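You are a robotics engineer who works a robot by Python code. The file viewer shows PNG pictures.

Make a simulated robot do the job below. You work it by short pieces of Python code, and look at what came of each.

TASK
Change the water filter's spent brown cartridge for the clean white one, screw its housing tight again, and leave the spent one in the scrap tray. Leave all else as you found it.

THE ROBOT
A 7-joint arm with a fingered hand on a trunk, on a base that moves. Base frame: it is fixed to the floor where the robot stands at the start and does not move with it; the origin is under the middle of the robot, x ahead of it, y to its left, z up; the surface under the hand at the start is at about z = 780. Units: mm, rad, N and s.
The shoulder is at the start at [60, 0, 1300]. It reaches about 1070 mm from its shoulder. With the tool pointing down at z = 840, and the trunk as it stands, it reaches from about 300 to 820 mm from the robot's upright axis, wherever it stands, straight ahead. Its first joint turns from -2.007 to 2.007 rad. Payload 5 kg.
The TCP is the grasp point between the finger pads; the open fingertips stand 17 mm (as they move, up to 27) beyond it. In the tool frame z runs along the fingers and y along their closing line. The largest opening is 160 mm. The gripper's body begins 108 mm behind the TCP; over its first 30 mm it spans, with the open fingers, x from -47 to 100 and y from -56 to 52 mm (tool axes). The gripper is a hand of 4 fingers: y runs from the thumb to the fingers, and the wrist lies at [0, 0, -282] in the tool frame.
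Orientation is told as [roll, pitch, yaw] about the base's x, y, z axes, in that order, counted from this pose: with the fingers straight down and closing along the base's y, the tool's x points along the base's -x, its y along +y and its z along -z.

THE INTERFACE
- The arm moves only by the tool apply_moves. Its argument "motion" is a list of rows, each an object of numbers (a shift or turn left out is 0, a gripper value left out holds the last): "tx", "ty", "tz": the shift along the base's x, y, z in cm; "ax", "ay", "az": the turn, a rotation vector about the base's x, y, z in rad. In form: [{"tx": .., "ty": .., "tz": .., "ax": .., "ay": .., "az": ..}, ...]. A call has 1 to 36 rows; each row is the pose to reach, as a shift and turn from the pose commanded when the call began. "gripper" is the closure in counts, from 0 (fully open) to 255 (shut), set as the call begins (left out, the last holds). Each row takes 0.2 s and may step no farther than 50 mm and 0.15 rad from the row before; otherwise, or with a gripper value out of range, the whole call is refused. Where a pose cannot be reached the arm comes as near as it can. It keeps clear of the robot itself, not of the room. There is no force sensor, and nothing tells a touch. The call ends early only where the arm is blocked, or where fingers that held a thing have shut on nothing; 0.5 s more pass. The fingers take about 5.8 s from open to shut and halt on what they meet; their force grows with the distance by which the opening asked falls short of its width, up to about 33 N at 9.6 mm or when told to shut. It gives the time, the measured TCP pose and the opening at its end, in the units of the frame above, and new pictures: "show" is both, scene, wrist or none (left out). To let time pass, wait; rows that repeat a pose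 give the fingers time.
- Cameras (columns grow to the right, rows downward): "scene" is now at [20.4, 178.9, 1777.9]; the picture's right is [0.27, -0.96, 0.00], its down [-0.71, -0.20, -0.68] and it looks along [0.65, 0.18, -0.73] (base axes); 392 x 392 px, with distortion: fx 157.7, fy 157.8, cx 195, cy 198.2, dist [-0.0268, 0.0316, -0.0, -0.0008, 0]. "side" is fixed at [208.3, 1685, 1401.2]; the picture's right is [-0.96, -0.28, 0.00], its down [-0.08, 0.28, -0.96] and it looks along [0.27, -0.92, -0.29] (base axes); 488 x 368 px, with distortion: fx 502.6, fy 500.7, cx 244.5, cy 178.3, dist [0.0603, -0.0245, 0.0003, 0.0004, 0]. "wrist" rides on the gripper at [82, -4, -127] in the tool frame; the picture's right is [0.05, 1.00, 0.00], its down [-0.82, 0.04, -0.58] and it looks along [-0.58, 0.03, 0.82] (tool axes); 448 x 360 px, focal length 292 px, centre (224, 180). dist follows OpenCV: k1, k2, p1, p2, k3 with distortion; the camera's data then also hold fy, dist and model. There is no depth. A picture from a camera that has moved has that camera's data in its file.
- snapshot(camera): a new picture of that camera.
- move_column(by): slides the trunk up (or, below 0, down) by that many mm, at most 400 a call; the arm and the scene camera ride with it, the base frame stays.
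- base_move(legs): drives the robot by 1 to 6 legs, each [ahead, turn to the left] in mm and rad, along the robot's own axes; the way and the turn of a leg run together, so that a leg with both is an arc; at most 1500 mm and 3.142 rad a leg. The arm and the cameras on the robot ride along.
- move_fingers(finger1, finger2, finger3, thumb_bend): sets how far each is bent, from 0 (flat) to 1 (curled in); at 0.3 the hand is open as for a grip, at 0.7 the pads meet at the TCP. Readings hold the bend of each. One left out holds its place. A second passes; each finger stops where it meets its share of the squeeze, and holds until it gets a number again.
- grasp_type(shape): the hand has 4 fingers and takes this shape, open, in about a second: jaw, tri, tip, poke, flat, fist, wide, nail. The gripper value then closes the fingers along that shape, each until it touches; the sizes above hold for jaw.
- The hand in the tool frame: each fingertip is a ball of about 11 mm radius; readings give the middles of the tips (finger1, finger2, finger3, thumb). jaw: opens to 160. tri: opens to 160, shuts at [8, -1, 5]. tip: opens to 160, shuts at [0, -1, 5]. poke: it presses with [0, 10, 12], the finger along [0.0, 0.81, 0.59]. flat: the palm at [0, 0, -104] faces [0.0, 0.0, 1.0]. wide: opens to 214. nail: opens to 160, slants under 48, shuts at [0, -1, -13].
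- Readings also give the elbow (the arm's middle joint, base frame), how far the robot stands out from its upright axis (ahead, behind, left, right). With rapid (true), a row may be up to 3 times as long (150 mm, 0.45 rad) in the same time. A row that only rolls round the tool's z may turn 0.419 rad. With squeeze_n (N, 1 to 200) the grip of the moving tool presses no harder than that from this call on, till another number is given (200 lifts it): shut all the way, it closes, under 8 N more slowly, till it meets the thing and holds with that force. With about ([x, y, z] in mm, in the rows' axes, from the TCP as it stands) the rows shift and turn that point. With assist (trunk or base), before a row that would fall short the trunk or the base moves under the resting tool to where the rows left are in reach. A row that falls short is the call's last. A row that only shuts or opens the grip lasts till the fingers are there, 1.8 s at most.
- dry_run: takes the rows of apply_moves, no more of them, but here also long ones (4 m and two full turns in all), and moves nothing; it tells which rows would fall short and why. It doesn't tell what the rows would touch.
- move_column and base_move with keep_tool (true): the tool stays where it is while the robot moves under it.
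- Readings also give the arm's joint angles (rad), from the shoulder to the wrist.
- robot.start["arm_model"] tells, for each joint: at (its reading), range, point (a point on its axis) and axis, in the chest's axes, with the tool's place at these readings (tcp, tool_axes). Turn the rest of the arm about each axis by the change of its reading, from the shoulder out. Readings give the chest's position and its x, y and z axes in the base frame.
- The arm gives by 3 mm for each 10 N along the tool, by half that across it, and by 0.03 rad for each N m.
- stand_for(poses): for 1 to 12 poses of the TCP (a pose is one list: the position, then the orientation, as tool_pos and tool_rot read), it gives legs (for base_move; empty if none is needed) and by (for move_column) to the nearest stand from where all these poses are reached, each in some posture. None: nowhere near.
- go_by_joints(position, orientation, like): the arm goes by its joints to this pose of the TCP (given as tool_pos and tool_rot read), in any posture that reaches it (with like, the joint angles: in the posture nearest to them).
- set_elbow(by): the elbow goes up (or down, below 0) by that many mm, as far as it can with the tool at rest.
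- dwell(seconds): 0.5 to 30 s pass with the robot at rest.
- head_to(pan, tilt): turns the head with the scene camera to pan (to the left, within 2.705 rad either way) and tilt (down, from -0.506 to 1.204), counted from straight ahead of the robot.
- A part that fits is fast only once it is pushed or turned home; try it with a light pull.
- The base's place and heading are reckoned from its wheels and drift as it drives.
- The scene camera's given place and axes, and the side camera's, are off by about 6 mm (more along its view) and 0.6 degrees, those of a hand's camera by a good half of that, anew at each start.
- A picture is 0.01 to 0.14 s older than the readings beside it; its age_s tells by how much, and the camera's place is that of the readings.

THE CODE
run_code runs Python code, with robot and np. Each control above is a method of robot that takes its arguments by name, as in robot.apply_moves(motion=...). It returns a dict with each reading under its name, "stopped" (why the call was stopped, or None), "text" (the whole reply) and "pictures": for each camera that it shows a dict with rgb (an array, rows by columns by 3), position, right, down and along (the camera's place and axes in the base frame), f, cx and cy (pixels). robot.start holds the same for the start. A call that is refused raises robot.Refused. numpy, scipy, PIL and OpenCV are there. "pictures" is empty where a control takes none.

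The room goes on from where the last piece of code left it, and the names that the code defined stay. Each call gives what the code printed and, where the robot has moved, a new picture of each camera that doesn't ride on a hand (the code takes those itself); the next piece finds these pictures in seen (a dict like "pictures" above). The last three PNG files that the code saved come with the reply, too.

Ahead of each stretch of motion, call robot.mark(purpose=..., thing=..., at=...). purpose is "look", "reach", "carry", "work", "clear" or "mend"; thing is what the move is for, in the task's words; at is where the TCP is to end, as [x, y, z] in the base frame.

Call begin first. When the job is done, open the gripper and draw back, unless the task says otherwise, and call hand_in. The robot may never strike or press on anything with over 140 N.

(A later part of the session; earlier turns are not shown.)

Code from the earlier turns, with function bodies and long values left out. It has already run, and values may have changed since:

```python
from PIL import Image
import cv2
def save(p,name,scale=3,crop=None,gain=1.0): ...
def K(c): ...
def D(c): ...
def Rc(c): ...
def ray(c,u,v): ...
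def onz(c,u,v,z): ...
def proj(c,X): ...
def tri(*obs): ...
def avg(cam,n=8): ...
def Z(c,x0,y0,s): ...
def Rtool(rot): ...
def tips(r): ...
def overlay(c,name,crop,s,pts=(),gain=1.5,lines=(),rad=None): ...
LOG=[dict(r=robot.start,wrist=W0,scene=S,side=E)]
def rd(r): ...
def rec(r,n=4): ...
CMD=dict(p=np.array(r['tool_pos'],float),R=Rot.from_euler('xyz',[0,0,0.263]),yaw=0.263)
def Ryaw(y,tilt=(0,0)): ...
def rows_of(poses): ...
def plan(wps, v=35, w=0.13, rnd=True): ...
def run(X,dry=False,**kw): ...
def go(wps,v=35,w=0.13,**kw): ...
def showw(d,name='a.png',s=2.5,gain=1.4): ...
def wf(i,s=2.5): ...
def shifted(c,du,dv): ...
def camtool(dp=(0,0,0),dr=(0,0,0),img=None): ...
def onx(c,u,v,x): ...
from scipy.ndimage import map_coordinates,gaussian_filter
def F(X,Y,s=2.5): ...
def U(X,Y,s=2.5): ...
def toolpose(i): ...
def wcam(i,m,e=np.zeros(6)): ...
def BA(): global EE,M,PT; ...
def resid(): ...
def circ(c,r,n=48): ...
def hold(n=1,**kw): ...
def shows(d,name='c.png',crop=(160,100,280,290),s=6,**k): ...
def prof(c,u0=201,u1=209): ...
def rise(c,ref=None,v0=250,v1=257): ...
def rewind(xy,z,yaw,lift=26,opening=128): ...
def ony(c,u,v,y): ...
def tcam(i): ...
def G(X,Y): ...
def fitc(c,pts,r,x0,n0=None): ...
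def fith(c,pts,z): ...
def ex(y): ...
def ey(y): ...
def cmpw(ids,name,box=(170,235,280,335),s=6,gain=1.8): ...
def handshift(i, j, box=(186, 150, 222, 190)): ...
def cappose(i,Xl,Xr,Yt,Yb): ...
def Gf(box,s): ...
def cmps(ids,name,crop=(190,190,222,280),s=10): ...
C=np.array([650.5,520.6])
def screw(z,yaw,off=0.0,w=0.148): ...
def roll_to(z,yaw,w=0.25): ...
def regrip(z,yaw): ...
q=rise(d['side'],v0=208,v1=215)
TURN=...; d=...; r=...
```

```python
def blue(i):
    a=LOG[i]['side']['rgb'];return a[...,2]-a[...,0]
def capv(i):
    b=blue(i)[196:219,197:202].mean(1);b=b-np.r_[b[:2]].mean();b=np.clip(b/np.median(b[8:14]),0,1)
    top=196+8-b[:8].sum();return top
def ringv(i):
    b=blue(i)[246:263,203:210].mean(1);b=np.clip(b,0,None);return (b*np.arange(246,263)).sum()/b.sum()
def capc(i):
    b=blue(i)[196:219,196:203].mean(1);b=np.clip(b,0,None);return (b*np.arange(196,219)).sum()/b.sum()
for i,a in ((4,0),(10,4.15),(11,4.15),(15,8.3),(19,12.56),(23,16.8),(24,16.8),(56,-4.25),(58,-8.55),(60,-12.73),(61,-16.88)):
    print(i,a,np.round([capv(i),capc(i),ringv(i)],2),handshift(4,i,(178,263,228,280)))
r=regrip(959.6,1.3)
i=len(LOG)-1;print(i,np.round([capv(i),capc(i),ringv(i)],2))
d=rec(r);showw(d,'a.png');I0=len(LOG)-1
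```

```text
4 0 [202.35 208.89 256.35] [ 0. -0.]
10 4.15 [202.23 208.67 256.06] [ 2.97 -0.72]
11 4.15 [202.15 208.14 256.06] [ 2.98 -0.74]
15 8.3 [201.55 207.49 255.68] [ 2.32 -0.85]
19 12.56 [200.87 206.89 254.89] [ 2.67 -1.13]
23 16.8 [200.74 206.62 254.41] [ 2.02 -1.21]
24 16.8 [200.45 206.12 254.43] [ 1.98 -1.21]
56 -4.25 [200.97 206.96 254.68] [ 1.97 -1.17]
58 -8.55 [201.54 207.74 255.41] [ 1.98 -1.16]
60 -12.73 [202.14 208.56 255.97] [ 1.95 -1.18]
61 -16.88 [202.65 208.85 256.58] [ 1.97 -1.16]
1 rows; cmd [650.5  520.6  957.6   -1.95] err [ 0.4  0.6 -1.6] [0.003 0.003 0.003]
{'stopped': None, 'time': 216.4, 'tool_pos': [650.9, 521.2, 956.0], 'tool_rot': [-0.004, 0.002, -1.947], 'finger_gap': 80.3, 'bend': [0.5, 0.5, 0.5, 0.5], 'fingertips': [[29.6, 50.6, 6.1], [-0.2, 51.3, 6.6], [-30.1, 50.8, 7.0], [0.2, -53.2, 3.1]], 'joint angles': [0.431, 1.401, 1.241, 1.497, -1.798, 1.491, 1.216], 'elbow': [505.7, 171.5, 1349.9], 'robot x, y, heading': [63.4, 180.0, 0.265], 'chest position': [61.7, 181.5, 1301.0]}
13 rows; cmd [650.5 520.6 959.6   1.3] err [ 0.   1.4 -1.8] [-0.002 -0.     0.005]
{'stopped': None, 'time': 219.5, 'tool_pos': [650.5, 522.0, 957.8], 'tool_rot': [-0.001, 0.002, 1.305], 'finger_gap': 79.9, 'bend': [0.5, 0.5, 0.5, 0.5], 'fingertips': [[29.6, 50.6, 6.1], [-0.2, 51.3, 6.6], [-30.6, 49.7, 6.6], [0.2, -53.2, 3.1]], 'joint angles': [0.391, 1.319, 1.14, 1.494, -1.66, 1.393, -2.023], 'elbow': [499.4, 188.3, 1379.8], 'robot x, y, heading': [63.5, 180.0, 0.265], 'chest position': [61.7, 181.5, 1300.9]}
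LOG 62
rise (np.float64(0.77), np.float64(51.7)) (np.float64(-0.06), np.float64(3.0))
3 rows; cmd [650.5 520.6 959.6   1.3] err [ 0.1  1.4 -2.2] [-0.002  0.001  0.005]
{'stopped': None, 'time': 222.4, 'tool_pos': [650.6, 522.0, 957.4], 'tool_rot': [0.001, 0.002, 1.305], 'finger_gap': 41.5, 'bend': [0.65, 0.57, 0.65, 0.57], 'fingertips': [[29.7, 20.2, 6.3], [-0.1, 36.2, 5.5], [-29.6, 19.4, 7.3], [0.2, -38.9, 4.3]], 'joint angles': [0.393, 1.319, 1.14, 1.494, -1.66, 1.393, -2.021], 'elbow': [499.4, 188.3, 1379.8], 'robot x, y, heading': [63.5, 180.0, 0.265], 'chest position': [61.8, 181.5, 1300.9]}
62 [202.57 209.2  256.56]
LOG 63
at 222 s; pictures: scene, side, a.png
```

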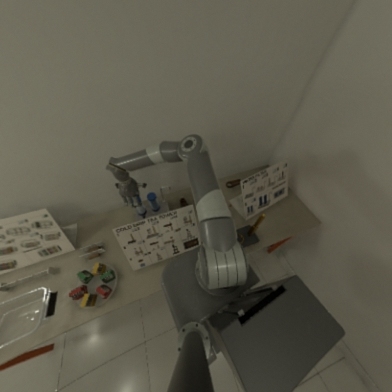

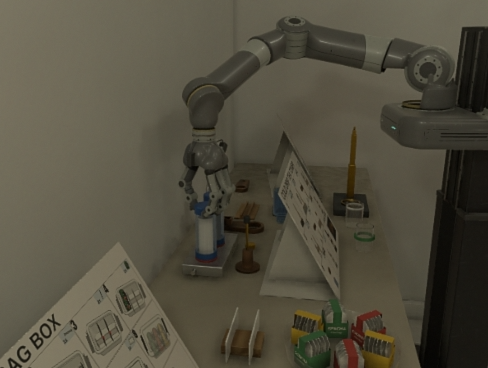

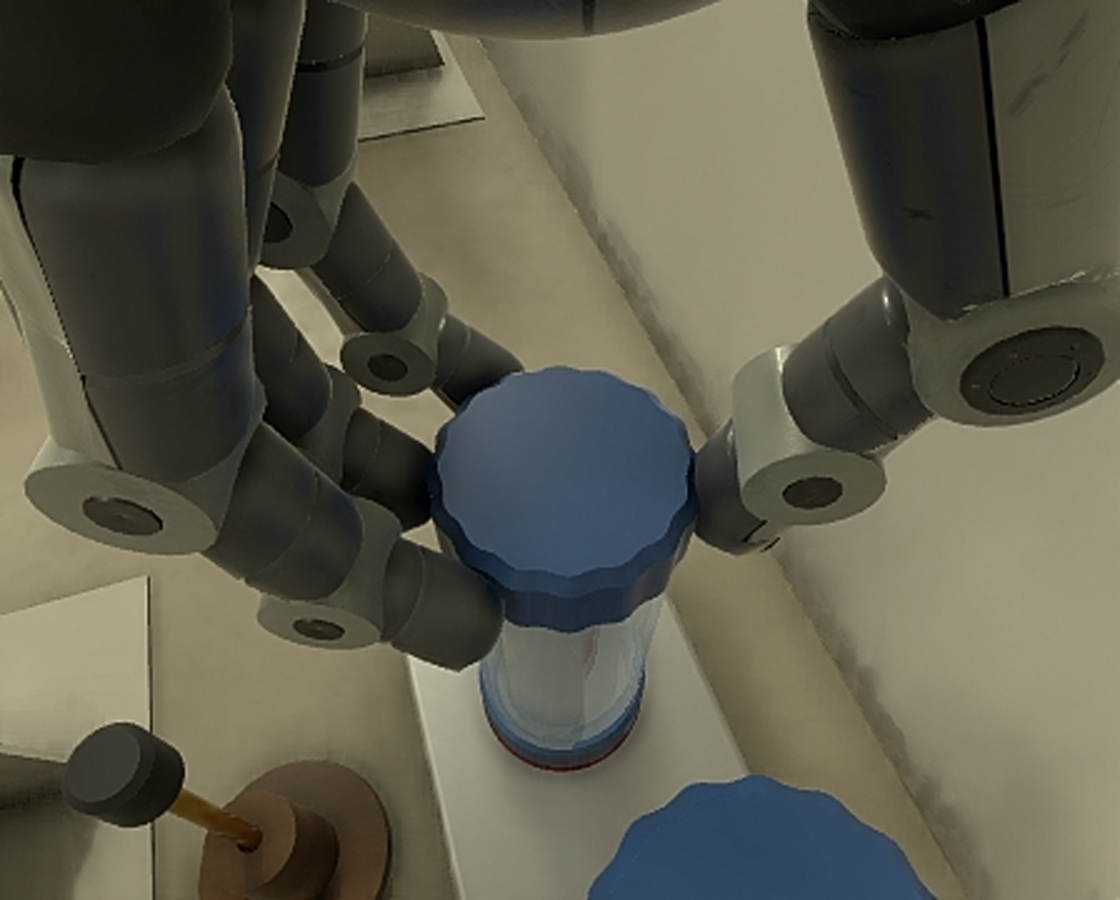

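```python
def ribphase(i):
    # angle of the cap's ribs in the hand, from the outline of the cap's lower edge
    c=tcam(i);a=c['rgb'];b=(a[...,2]-a[...,0])/(a.sum(2)+1)
    th=np.linspace(-np.pi/4,np.pi/8,96,endpoint=False);rs=np.arange(25,34,0.2);e=[]
    for t_ in th:
        q=proj(c,np.c_[-1.3+rs*np.cos(t_),-0.7+rs*np.sin(t_),0*rs+20.3]);v=map_coordinates(b,[q[:,1],q[:,0]],order=1)
        e.append(np.clip((v-v[-5:].mean())/(v[:5].mean()-v[-5:].mean()),0,1).sum()*0.2)
    e=np.array(e);A=np.c_[np.cos(16*th),np.sin(16*th),th**0,th,th**2];s=np.linalg.lstsq(A,e,rcond=None)[0]
    return round(float(np.arctan2(s[1],s[0])/16),3),round(float(np.hypot(s[0],s[1])),2)
def status(r):
    d=rec(r);i=len(LOG)-1
    lag=(r['tool_rot'][2]-CMD['yaw']);slip=(ribphase(i)[0]-ribphase(I0)[0]+np.pi/16)%(np.pi/8)-np.pi/16
    b1=handshift(I0,i,(178,263,228,280));b2=handshift(I0,i,(218,236,238,252))
    print('>>> yaw',round(CMD['yaw'],2),'total',round(16.88+1.3-CMD['yaw'],2),'lag',round(lag,3),'slip',round(slip,3),ribphase(i),'base',b1,b2,'ring',round(ringv(i),2))
    return abs(lag)>0.02 or abs(slip)>0.04 or abs(b2[0])>1.5 or bool(r['stopped'])
print([ (i,ribphase(i)) for i in (5,6,7,8,9,60,61,62,63)])
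robot.mark(purpose='work',thing="water filter's housing (screw tight)",at=[650.5,520.6,958])
r=screw(954.8,0.0,0.5,w=0.14)
hit=status(r)
for y in (-0.22,-0.44,-0.62,-0.78):
    if hit:break
    r=screw(954.5,y,0.5,w=0.1);hit=status(r)
showw(LOG[-1],'a.png');shows(LOG[-1],'b.png')
```

```text
[(5, (-0.016, 0.27)), (6, (-0.027, 0.26)), (7, (-0.043, 0.27)), (8, (-0.019, 0.22)), (9, (0.065, 0.26)), (60, (0.183, 0.38)), (61, (0.174, 0.46)), (62, (-0.057, 0.41)), (63, (-0.053, 0.41))]
11 rows; cmd [650.5 521.1 954.8   0. ] err [1.5 1.3 2.6] [ 0.003 -0.002  0.001]
{'stopped': None, 'time': 224.9, 'tool_pos': [652.0, 522.4, 957.4], 'tool_rot': [0.003, -0.002, 0.001], 'finger_gap': 41.0, 'bend': [0.65, 0.57, 0.65, 0.57], 'fingertips': [[29.7, 20.2, 6.3], [-0.1, 36.2, 5.5], [-29.6, 19.4, 7.3], [0.2, -38.9, 4.3]], 'joint angles': [0.407, 1.346, 1.173, 1.497, -1.707, 1.417, -0.714], 'elbow': [502.0, 179.8, 1373.3], 'robot x, y, heading': [63.5, 180.0, 0.265], 'chest position': [61.3, 181.5, 1300.5]}
LOG 64
>>> yaw 0.0 total 18.18 lag 0.001 slip -0.008 (-0.061, 0.35) base [0.01 0.07] [0.02 0.22] ring 256.71
4 rows; cmd [650.609 521.088 954.5    -0.22 ] err [1.491 1.312 2.8  ] [ 0.005 -0.004 -0.003]
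{'stopped': None, 'time': 226.0, 'tool_pos': [652.1, 522.4, 957.3], 'tool_rot': [0.006, -0.003, -0.223], 'finger_gap': 41.0, 'bend': [0.65, 0.57, 0.65, 0.57], 'fingertips': [[29.7, 20.2, 6.3], [-0.1, 36.2, 5.5], [-29.6, 19.4, 7.3], [0.2, -38.9, 4.3]], 'joint angles': [0.41, 1.361, 1.189, 1.497, -1.731, 1.433, -0.492], 'elbow': [500.4, 178.3, 1369.3], 'robot x, y, heading': [63.4, 180.0, 0.265], 'chest position': [61.5, 180.8, 1299.9]}
LOG 65
>>> yaw -0.22 total 18.4 lag -0.003 slip 0.0 (-0.053, 0.34) base [0.04 0.07] [0.04 0.25] ring 256.76
4 rows; cmd [650.713 521.052 954.5    -0.44 ] err [1.487 1.348 2.8  ] [ 0.004 -0.005  0.   ]
{'stopped': None, 'time': 227.3, 'tool_pos': [652.2, 522.4, 957.3], 'tool_rot': [0.006, -0.003, -0.44], 'finger_gap': 41.0, 'bend': [0.65, 0.57, 0.65, 0.57], 'fingertips': [[29.7, 20.2, 6.3], [-0.1, 36.2, 5.5], [-29.6, 19.4, 7.3], [0.2, -38.9, 4.3]], 'joint angles': [0.414, 1.365, 1.197, 1.497, -1.74, 1.443, -0.279], 'elbow': [502.6, 175.9, 1362.7], 'robot x, y, heading': [63.5, 180.0, 0.265], 'chest position': [61.0, 182.6, 1299.7]}
LOG 66
>>> yaw -0.44 total 18.62 lag 0.0 slip -0.004 (-0.057, 0.37) base [0.04 0.06] [0.06 0.31] ring 256.79
4 rows; cmd [650.791 521.007 954.5    -0.62 ] err [1.509 1.393 2.7  ] [ 0.006 -0.002 -0.003]
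{'stopped': None, 'time': 228.5, 'tool_pos': [652.3, 522.4, 957.2], 'tool_rot': [0.006, 0.002, -0.623], 'finger_gap': 41.0, 'bend': [0.65, 0.57, 0.65, 0.57], 'fingertips': [[29.7, 20.2, 6.3], [-0.1, 36.2, 5.5], [-29.6, 19.4, 7.3], [0.2, -38.9, 4.3]], 'joint angles': [0.415, 1.365, 1.197, 1.497, -1.737, 1.44, -0.098], 'elbow': [502.6, 175.9, 1362.7], 'robot x, y, heading': [63.5, 180.0, 0.265], 'chest position': [61.0, 182.6, 1299.7]}
LOG 67
>>> yaw -0.62 total 18.8 lag -0.003 slip -0.007 (-0.06, 0.37) base [0.01 0.07] [0.09 0.33] ring 256.81
4 rows; cmd [650.852 520.955 954.5    -0.78 ] err [1.648 1.445 2.6  ] [ 0.001 -0.002  0.002]
{'stopped': None, 'time': 229.5, 'tool_pos': [652.5, 522.4, 957.1], 'tool_rot': [0.002, -0.001, -0.778], 'finger_gap': 41.0, 'bend': [0.66, 0.57, 0.65, 0.57], 'fingertips': [[29.7, 20.2, 6.3], [-0.1, 36.2, 5.5], [-29.6, 19.4, 7.3], [0.2, -38.9, 4.3]], 'joint angles': [0.412, 1.368, 1.199, 1.492, -1.745, 1.45, 0.058], 'elbow': [502.4, 178.9, 1359.7], 'robot x, y, heading': [63.4, 180.0, 0.265], 'chest position': [60.8, 182.5, 1299.9]}
LOG 68
>>> yaw -0.78 total 18.96 lag 0.002 slip -0.019 (-0.072, 0.33) base [0.04 0.06] [0.06 0.27] ring 256.83
at 229 s; pictures: scene, side, a.png, b.png
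```

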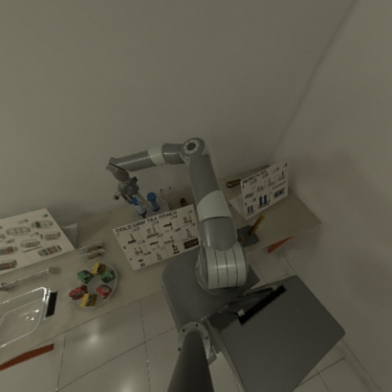

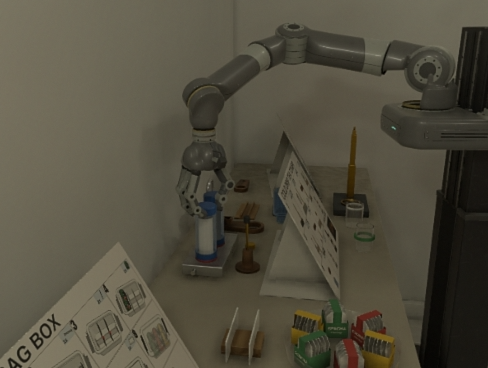

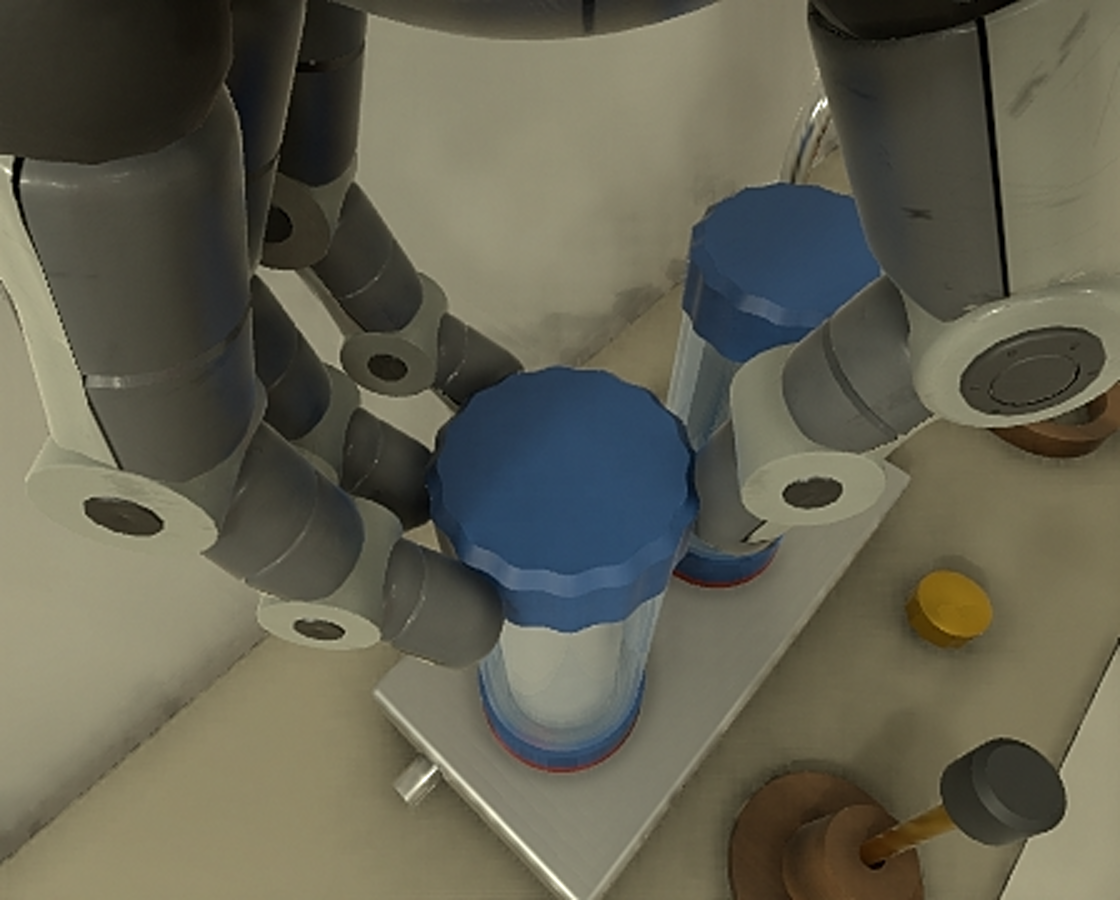

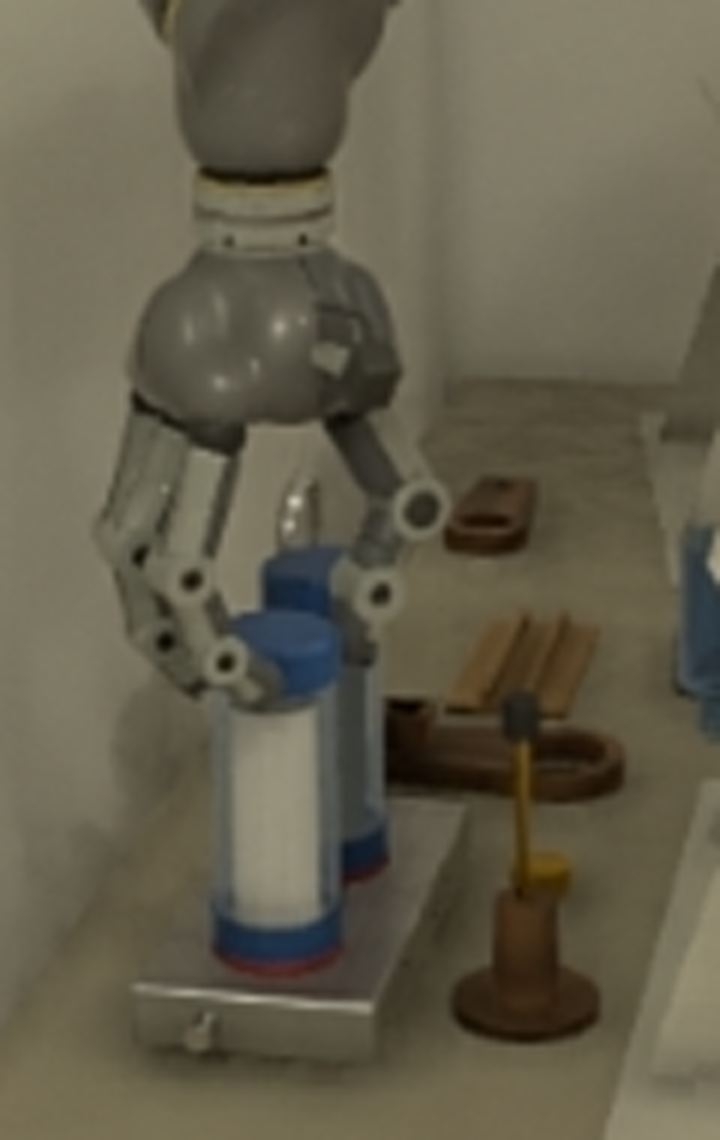

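```python
for y in (-0.95,-1.1,-1.25,-1.4,-1.55):
    r=screw(954.2,y,0.5,w=0.1);hit=status(r)
    if hit:break
showw(LOG[-1],'a.png');shows(LOG[-1],'b.png')
```

```text
4 rows; cmd [650.907 520.891 954.2    -0.95 ] err [1.593 1.409 2.8  ] [-0.002 -0.005  0.005]
{'stopped': None, 'time': 230.5, 'tool_pos': [652.5, 522.3, 957.0], 'tool_rot': [0.003, -0.005, -0.945], 'finger_gap': 41.3, 'bend': [0.66, 0.57, 0.65, 0.57], 'fingertips': [[29.7, 20.2, 6.3], [-0.1, 36.2, 5.5], [-29.6, 19.4, 7.3], [0.2, -38.9, 4.3]], 'joint angles': [0.414, 1.374, 1.206, 1.496, -1.759, 1.457, 0.225], 'elbow': [502.6, 178.1, 1359.6], 'robot x, y, heading': [63.5, 180.0, 0.265], 'chest position': [62.3, 182.1, 1299.8]}
LOG 69
>>> yaw -0.95 total 19.13 lag 0.005 slip -0.039 (-0.092, 0.32) base [0.05 0.05] [0.11 0.35] ring 256.85
3 rows; cmd [650.946 520.827 954.2    -1.1  ] err [1.154 0.473 2.7  ] [0.002 0.    0.023]
{'stopped': None, 'time': 231.3, 'tool_pos': [652.1, 521.3, 956.9], 'tool_rot': [0.001, 0.002, -1.077], 'finger_gap': 41.3, 'bend': [0.66, 0.57, 0.65, 0.57], 'fingertips': [[29.5, 18.8, 5.7], [-0.1, 36.2, 5.5], [-29.6, 19.4, 7.3], [0.2, -38.9, 4.3]], 'joint angles': [0.417, 1.384, 1.215, 1.491, -1.766, 1.468, 0.349], 'elbow': [504.6, 174.3, 1358.8], 'robot x, y, heading': [63.5, 180.0, 0.265], 'chest position': [62.3, 181.7, 1300.3]}
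LOG 70
>>> yaw -1.1 total 19.28 lag 0.023 slip -0.073 (-0.126, 0.38) base [0.06 0.06] [0.04 0.28] ring 256.86
at 231 s; pictures: scene, side, a.png, b.png
```

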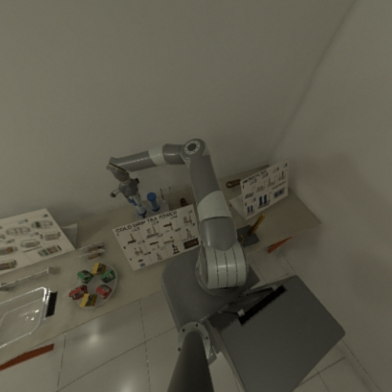

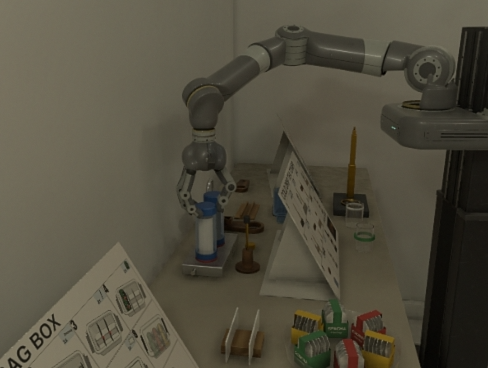

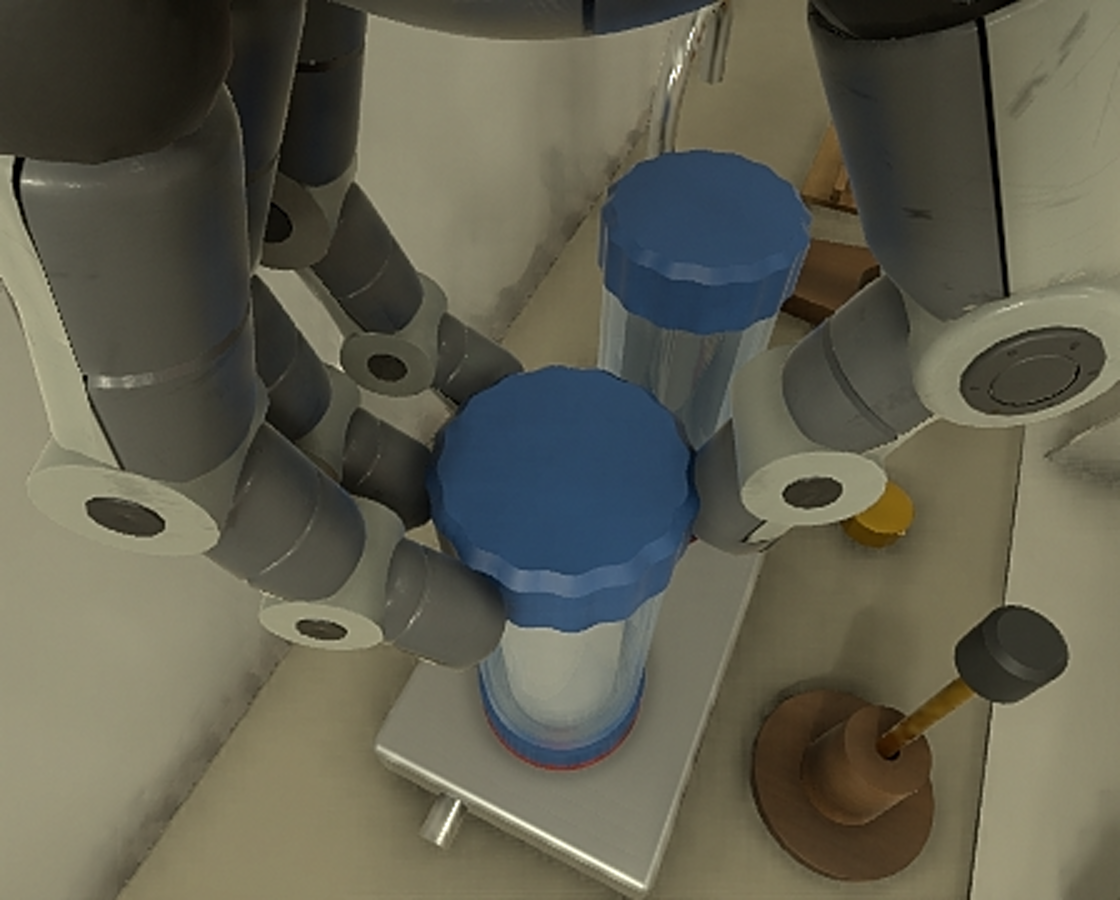

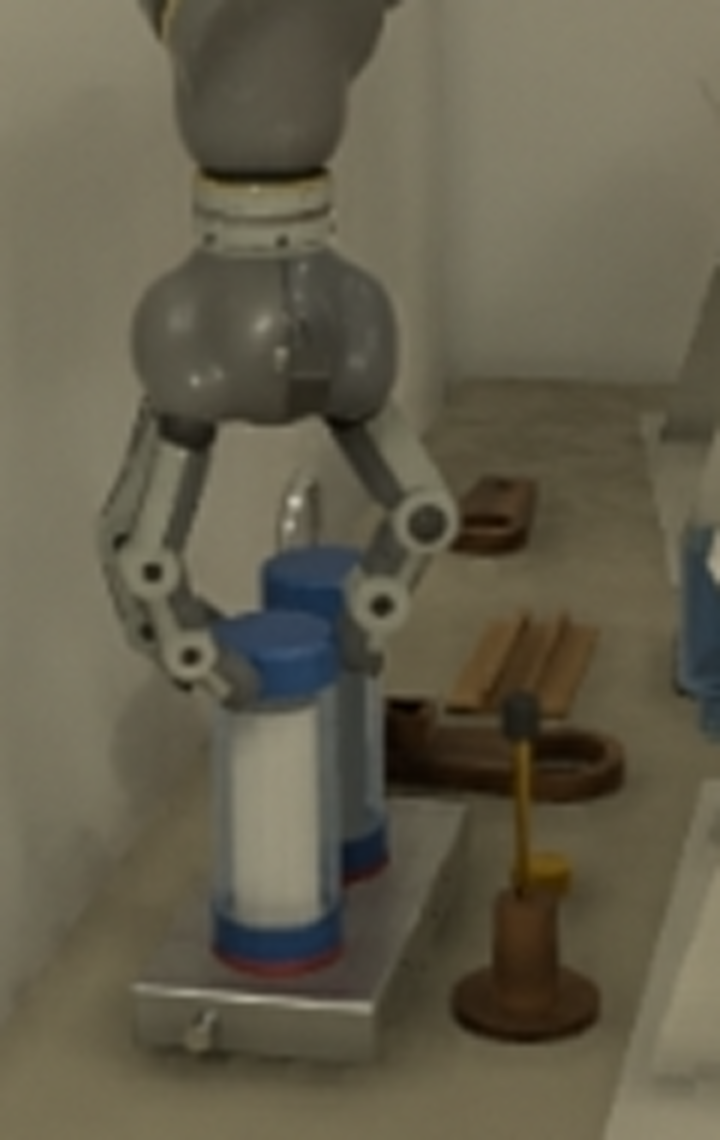

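```python
r=run(np.array([[650.95,520.8,954.0,-1.15],[650.95,520.8,953.8,-1.19]]));hit=status(r)
cmpw([68,69,70,-1],'a.png',box=(165,140,285,265),s=3.4);shows(LOG[-1],'b.png')
```

```text
2 rows; cmd [650.95 520.8  953.8   -1.19] err [1.05 0.6  3.  ] [ 0.006 -0.006  0.038]
{'stopped': None, 'time': 232.0, 'tool_pos': [652.0, 521.4, 956.8], 'tool_rot': [0.008, 0.003, -1.152], 'finger_gap': 41.1, 'bend': [0.66, 0.57, 0.65, 0.57], 'fingertips': [[29.5, 18.8, 5.7], [-0.1, 36.2, 5.5], [-30.0, 21.8, 6.5], [0.1, -38.1, 3.3]], 'joint angles': [0.421, 1.382, 1.215, 1.499, -1.772, 1.459, 0.436], 'elbow': [501.0, 174.0, 1359.2], 'robot x, y, heading': [63.5, 180.0, 0.265], 'chest position': [62.3, 181.8, 1300.3]}
LOG 71
>>> yaw -1.19 total 19.37 lag 0.038 slip -0.118 (-0.171, 0.42) base [0.06 0.06] [0.04 0.15] ring 256.89
at 232 s; pictures: scene, side, a.png, b.png
```

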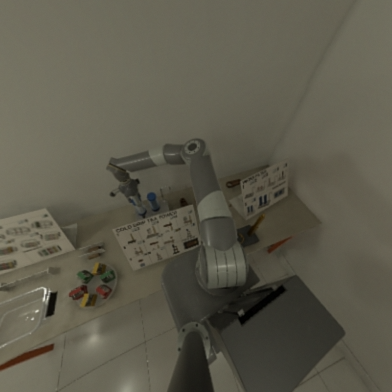

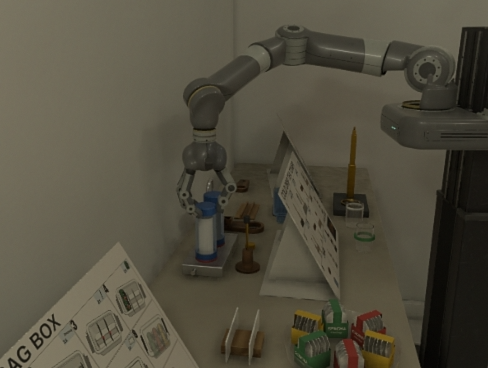

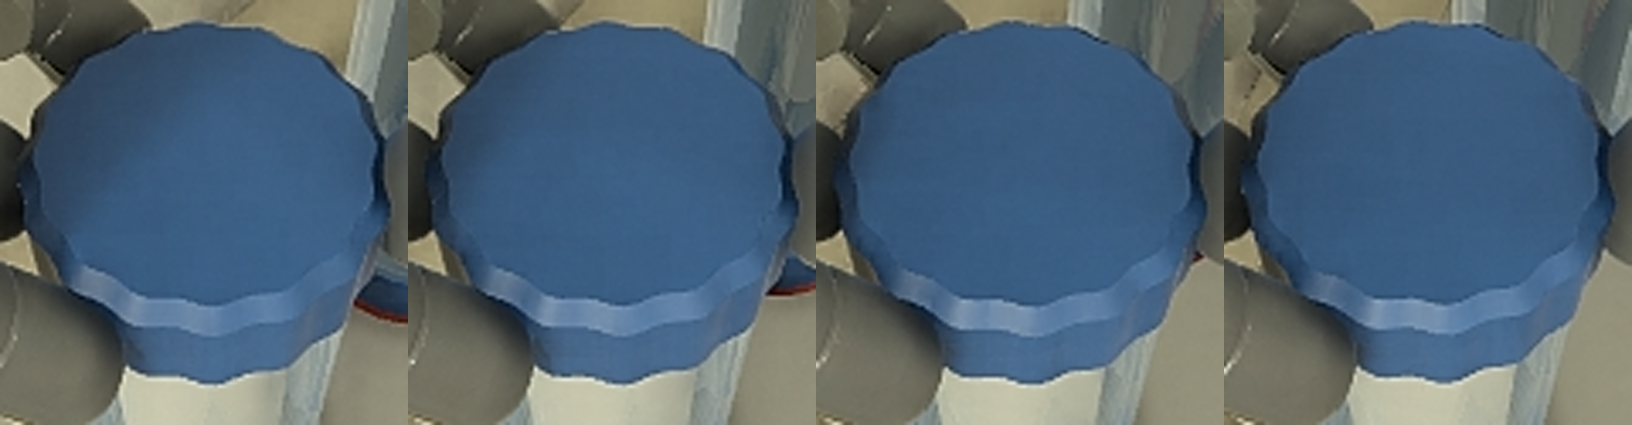

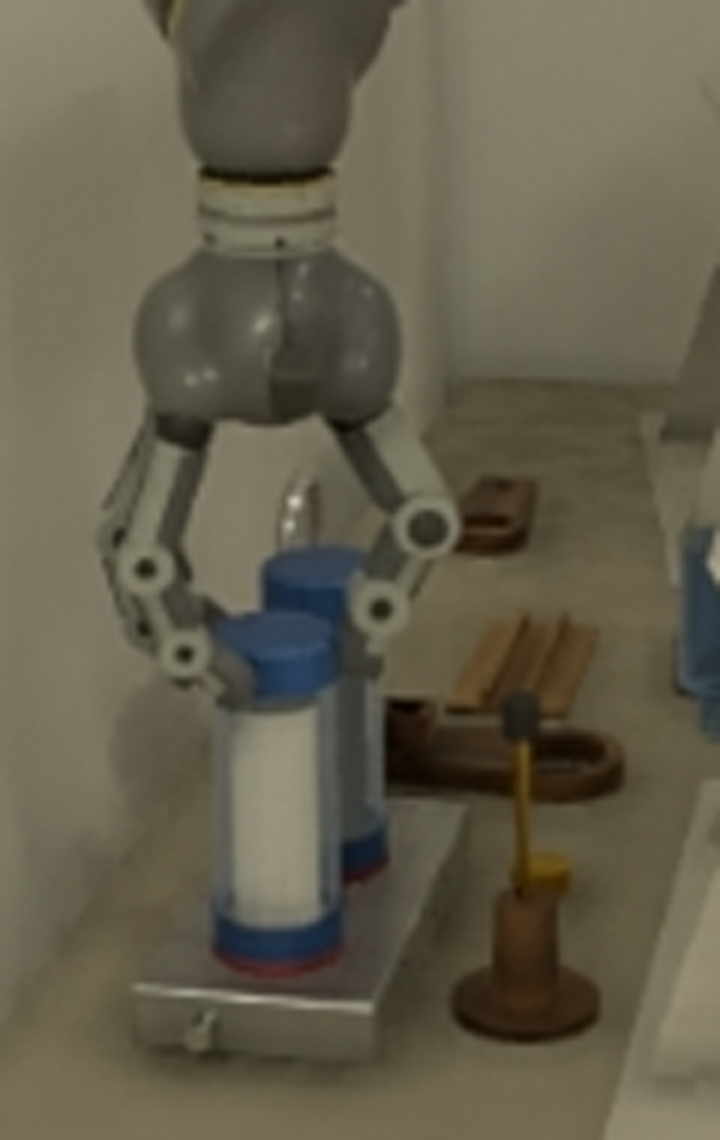

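```python
robot.mark(purpose='clear',thing="water filter's housing",at=[600,470,1130])
r=run(np.array([[650.9,520.8,956.5,-1.17]]),gripper=125)
r=hold(1,gripper=125)
if r['finger_gap']<70: r=hold(2,gripper=125)
d=rec(r);showw(d,'a.png')
if r['finger_gap']>70:
    r=go([[650.9,520.8,1020,-1.17],[600,470,1130,-1.0]],v=32)
    d=rec(r);i=len(LOG)-1
    print(np.round([capv(4),capc(4),ringv(4),capv(3),capc(3),capv(i),capc(i),ringv(i)],2),handshift(4,i,(178,263,228,280)))
    Image.fromarray(np.hstack([overlay(LOG[k]['side'],None,(170,110,400,368),3.4,gain=1.7) for k in (0,i)])).save('b.png')
    Image.fromarray(np.vstack([overlay(LOG[k]['scene'],None,(60,150,330,310),4,gain=1.5) for k in (31,i)])).save('c.png')
```

```text
1 rows; cmd [650.9  520.8  956.5   -1.17] err [1.3 2.  0.9] [-0.001 -0.002  0.01 ]
{'stopped': None, 'time': 232.6, 'tool_pos': [652.2, 522.8, 957.4], 'tool_rot': [0.001, -0.002, -1.16], 'finger_gap': 45.4, 'bend': [0.65, 0.56, 0.63, 0.56], 'fingertips': [[30.9, 20.3, 6.7], [-0.1, 39.0, 6.3], [-30.6, 22.3, 6.7], [0.5, -41.2, 4.2]], 'joint angles': [0.415, 1.381, 1.213, 1.492, -1.763, 1.468, 0.433], 'elbow': [503.4, 177.5, 1359.5], 'robot x, y, heading': [63.4, 180.0, 0.265], 'chest position': [62.4, 182.3, 1300.2]}
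1 rows; cmd [650.9  520.8  956.5   -1.17] err [0.1 0.2 0.6] [-0.002  0.002 -0.002]
{'stopped': None, 'time': 233.6, 'tool_pos': [651.0, 521.0, 957.1], 'tool_rot': [-0.003, -0.001, -1.172], 'finger_gap': 82.6, 'bend': [0.49, 0.49, 0.5, 0.49], 'fingertips': [[30.5, 51.8, 5.3], [-0.3, 51.8, 7.0], [-30.1, 50.4, 5.8], [-0.4, -54.5, 4.0]], 'joint angles': [0.415, 1.381, 1.213, 1.492, -1.763, 1.47, 0.442], 'elbow': [505.7, 178.1, 1358.6], 'robot x, y, heading': [63.4, 180.0, 0.265], 'chest position': [62.6, 182.1, 1300.3]}
LOG 72
8 rows; cmd [ 600.  470. 1130.   -1.] err [ 0.   0.4 -1.1] [ 0.001  0.002 -0.002]
{'stopped': None, 'time': 235.8, 'tool_pos': [600.0, 470.4, 1128.9], 'tool_rot': [-0.001, 0.002, -1.002], 'finger_gap': 82.5, 'bend': [0.49, 0.49, 0.5, 0.49], 'fingertips': [[30.5, 51.8, 5.3], [-0.3, 51.8, 7.0], [-30.1, 50.4, 5.8], [-0.4, -54.5, 4.0]], 'joint angles': [0.641, 1.105, 1.443, 1.737, -1.623, 1.656, 0.222], 'elbow': [459.7, 105.8, 1468.2], 'robot x, y, heading': [63.5, 180.0, 0.265], 'chest position': [62.7, 182.1, 1300.2]}
LOG 73
[202.35 208.89 256.35 202.29 208.9  202.67 209.25 256.84] [ 1.98 -1.12]
at 236 s; pictures: scene, side, a.png, b.png, c.png
```

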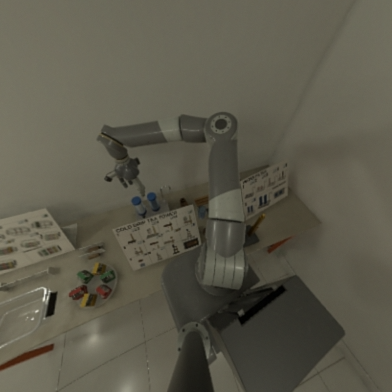

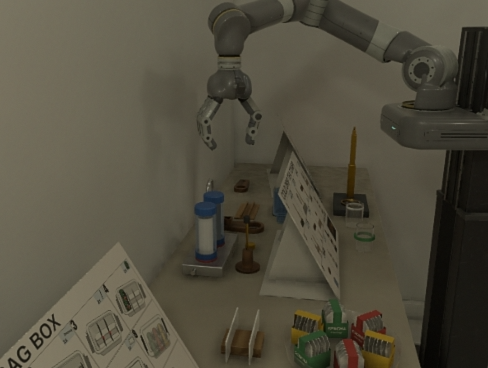

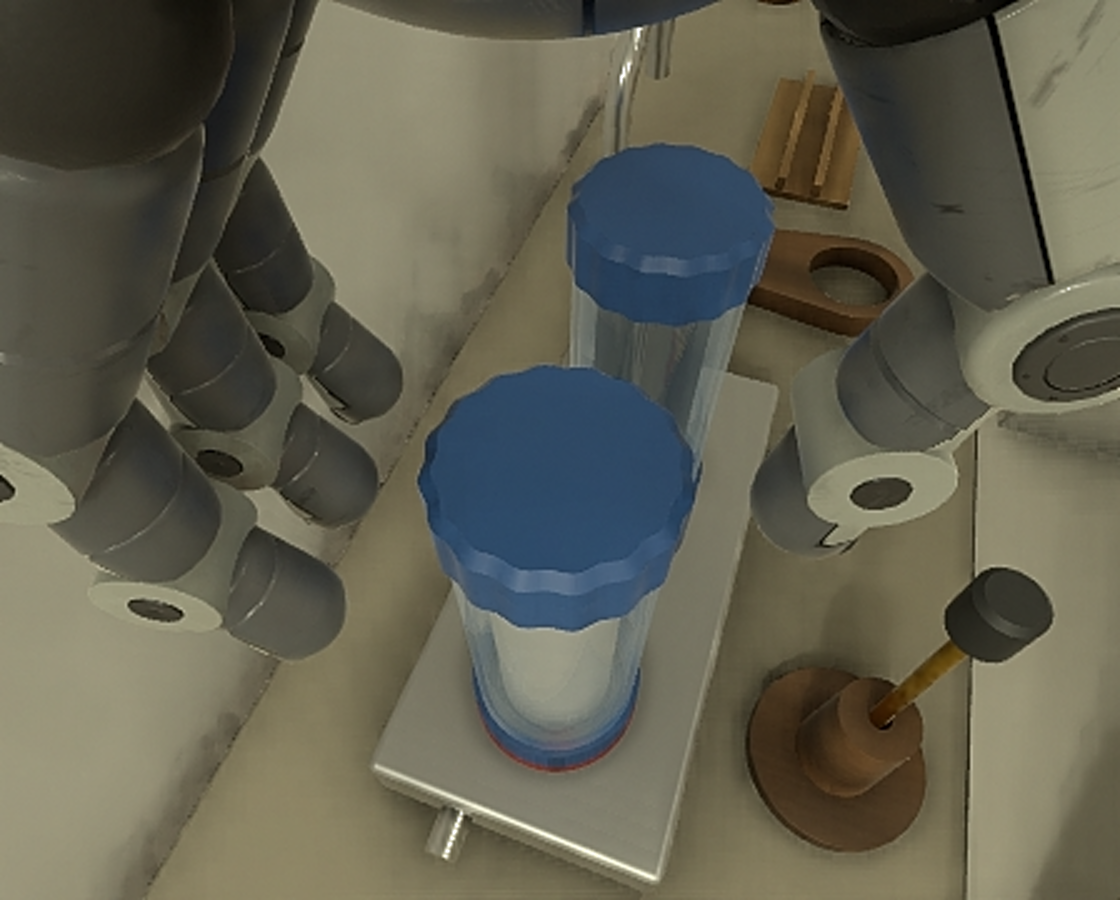

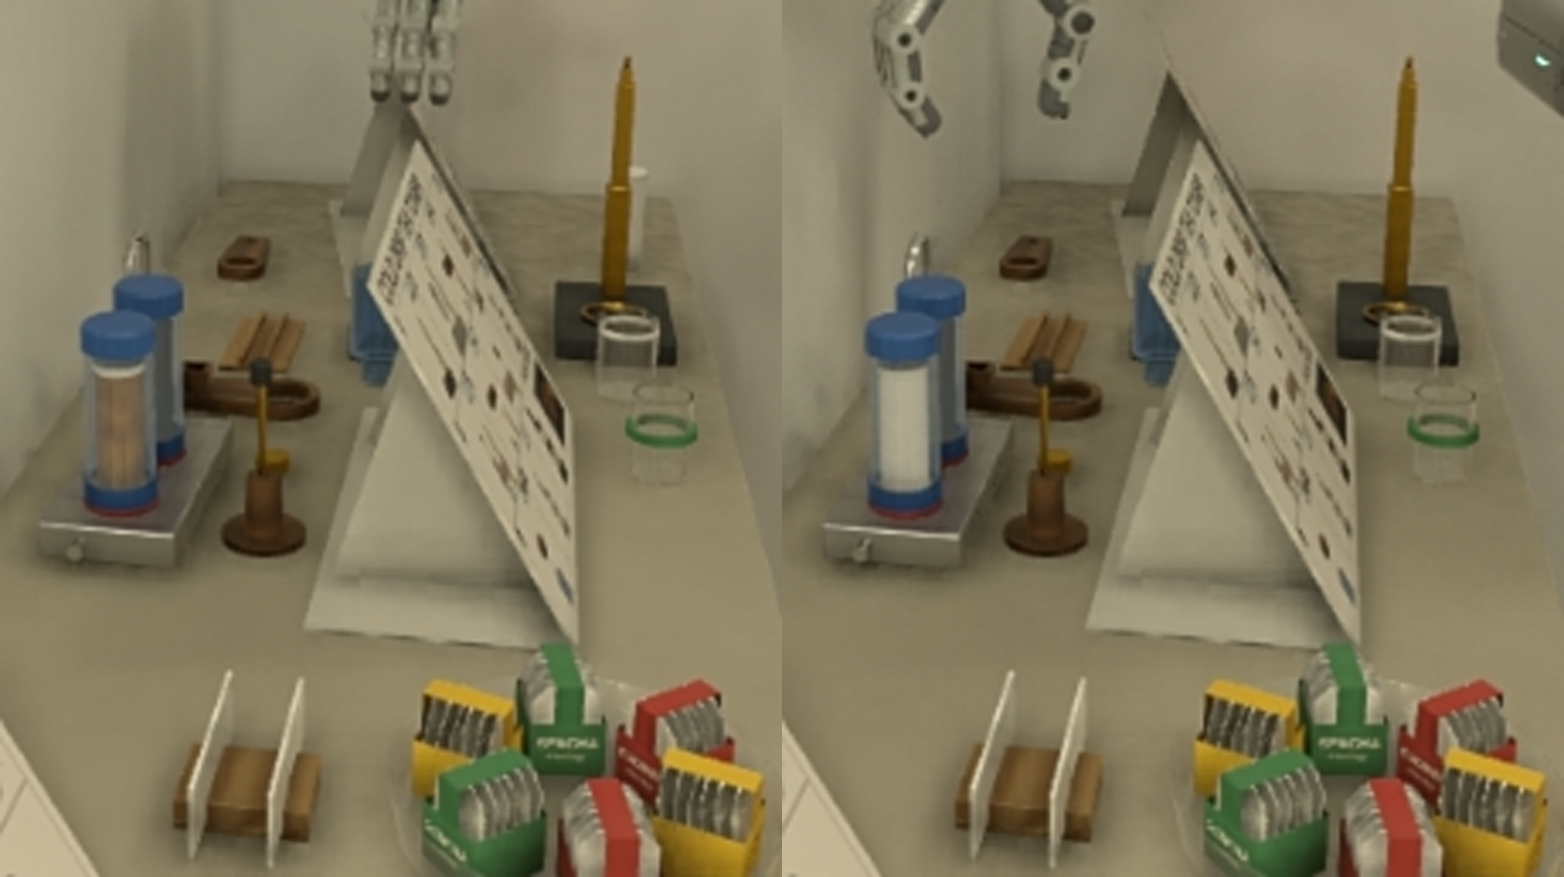

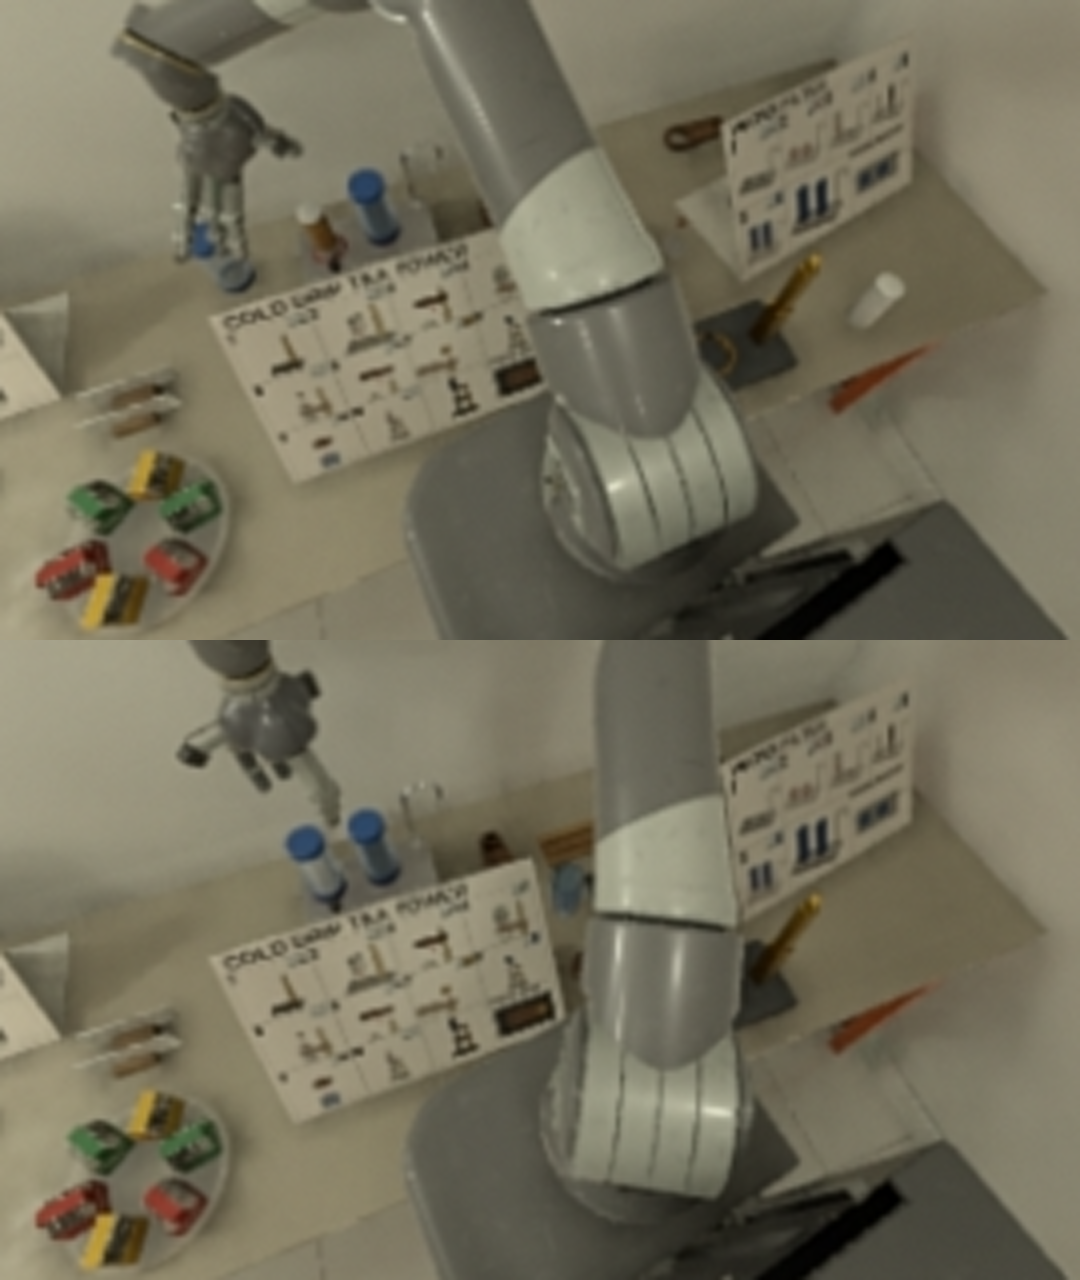

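```python
showw(LOG[-1],'a.png');showw(LOG[-1],'b.png',s=1)
save(LOG[-1]['wrist']['rgb'][::-1,::-1],'b.png',7,(250,20,400,170),1.8)
print(447-proj(wcam(len(LOG)-1,M),[[490,28,785],[490,28,899]])[:,0],359-proj(wcam(len(LOG)-1,M),[[490,28,785],[490,28,899]])[:,1])
Image.fromarray(np.vstack([np.clip(cv2.resize(LOG[i]['wrist']['rgb'][::-1,::-1][0:75,150:300],None,fx=7,fy=7,interpolation=cv2.INTER_CUBIC)*1.9,0,255).astype(np.uint8) for i in (24,59)])).save('c.png')
```

```text
[391.617 422.268] [161.084 120.148]
at 236 s; pictures: a.png, b.png, c.png
```

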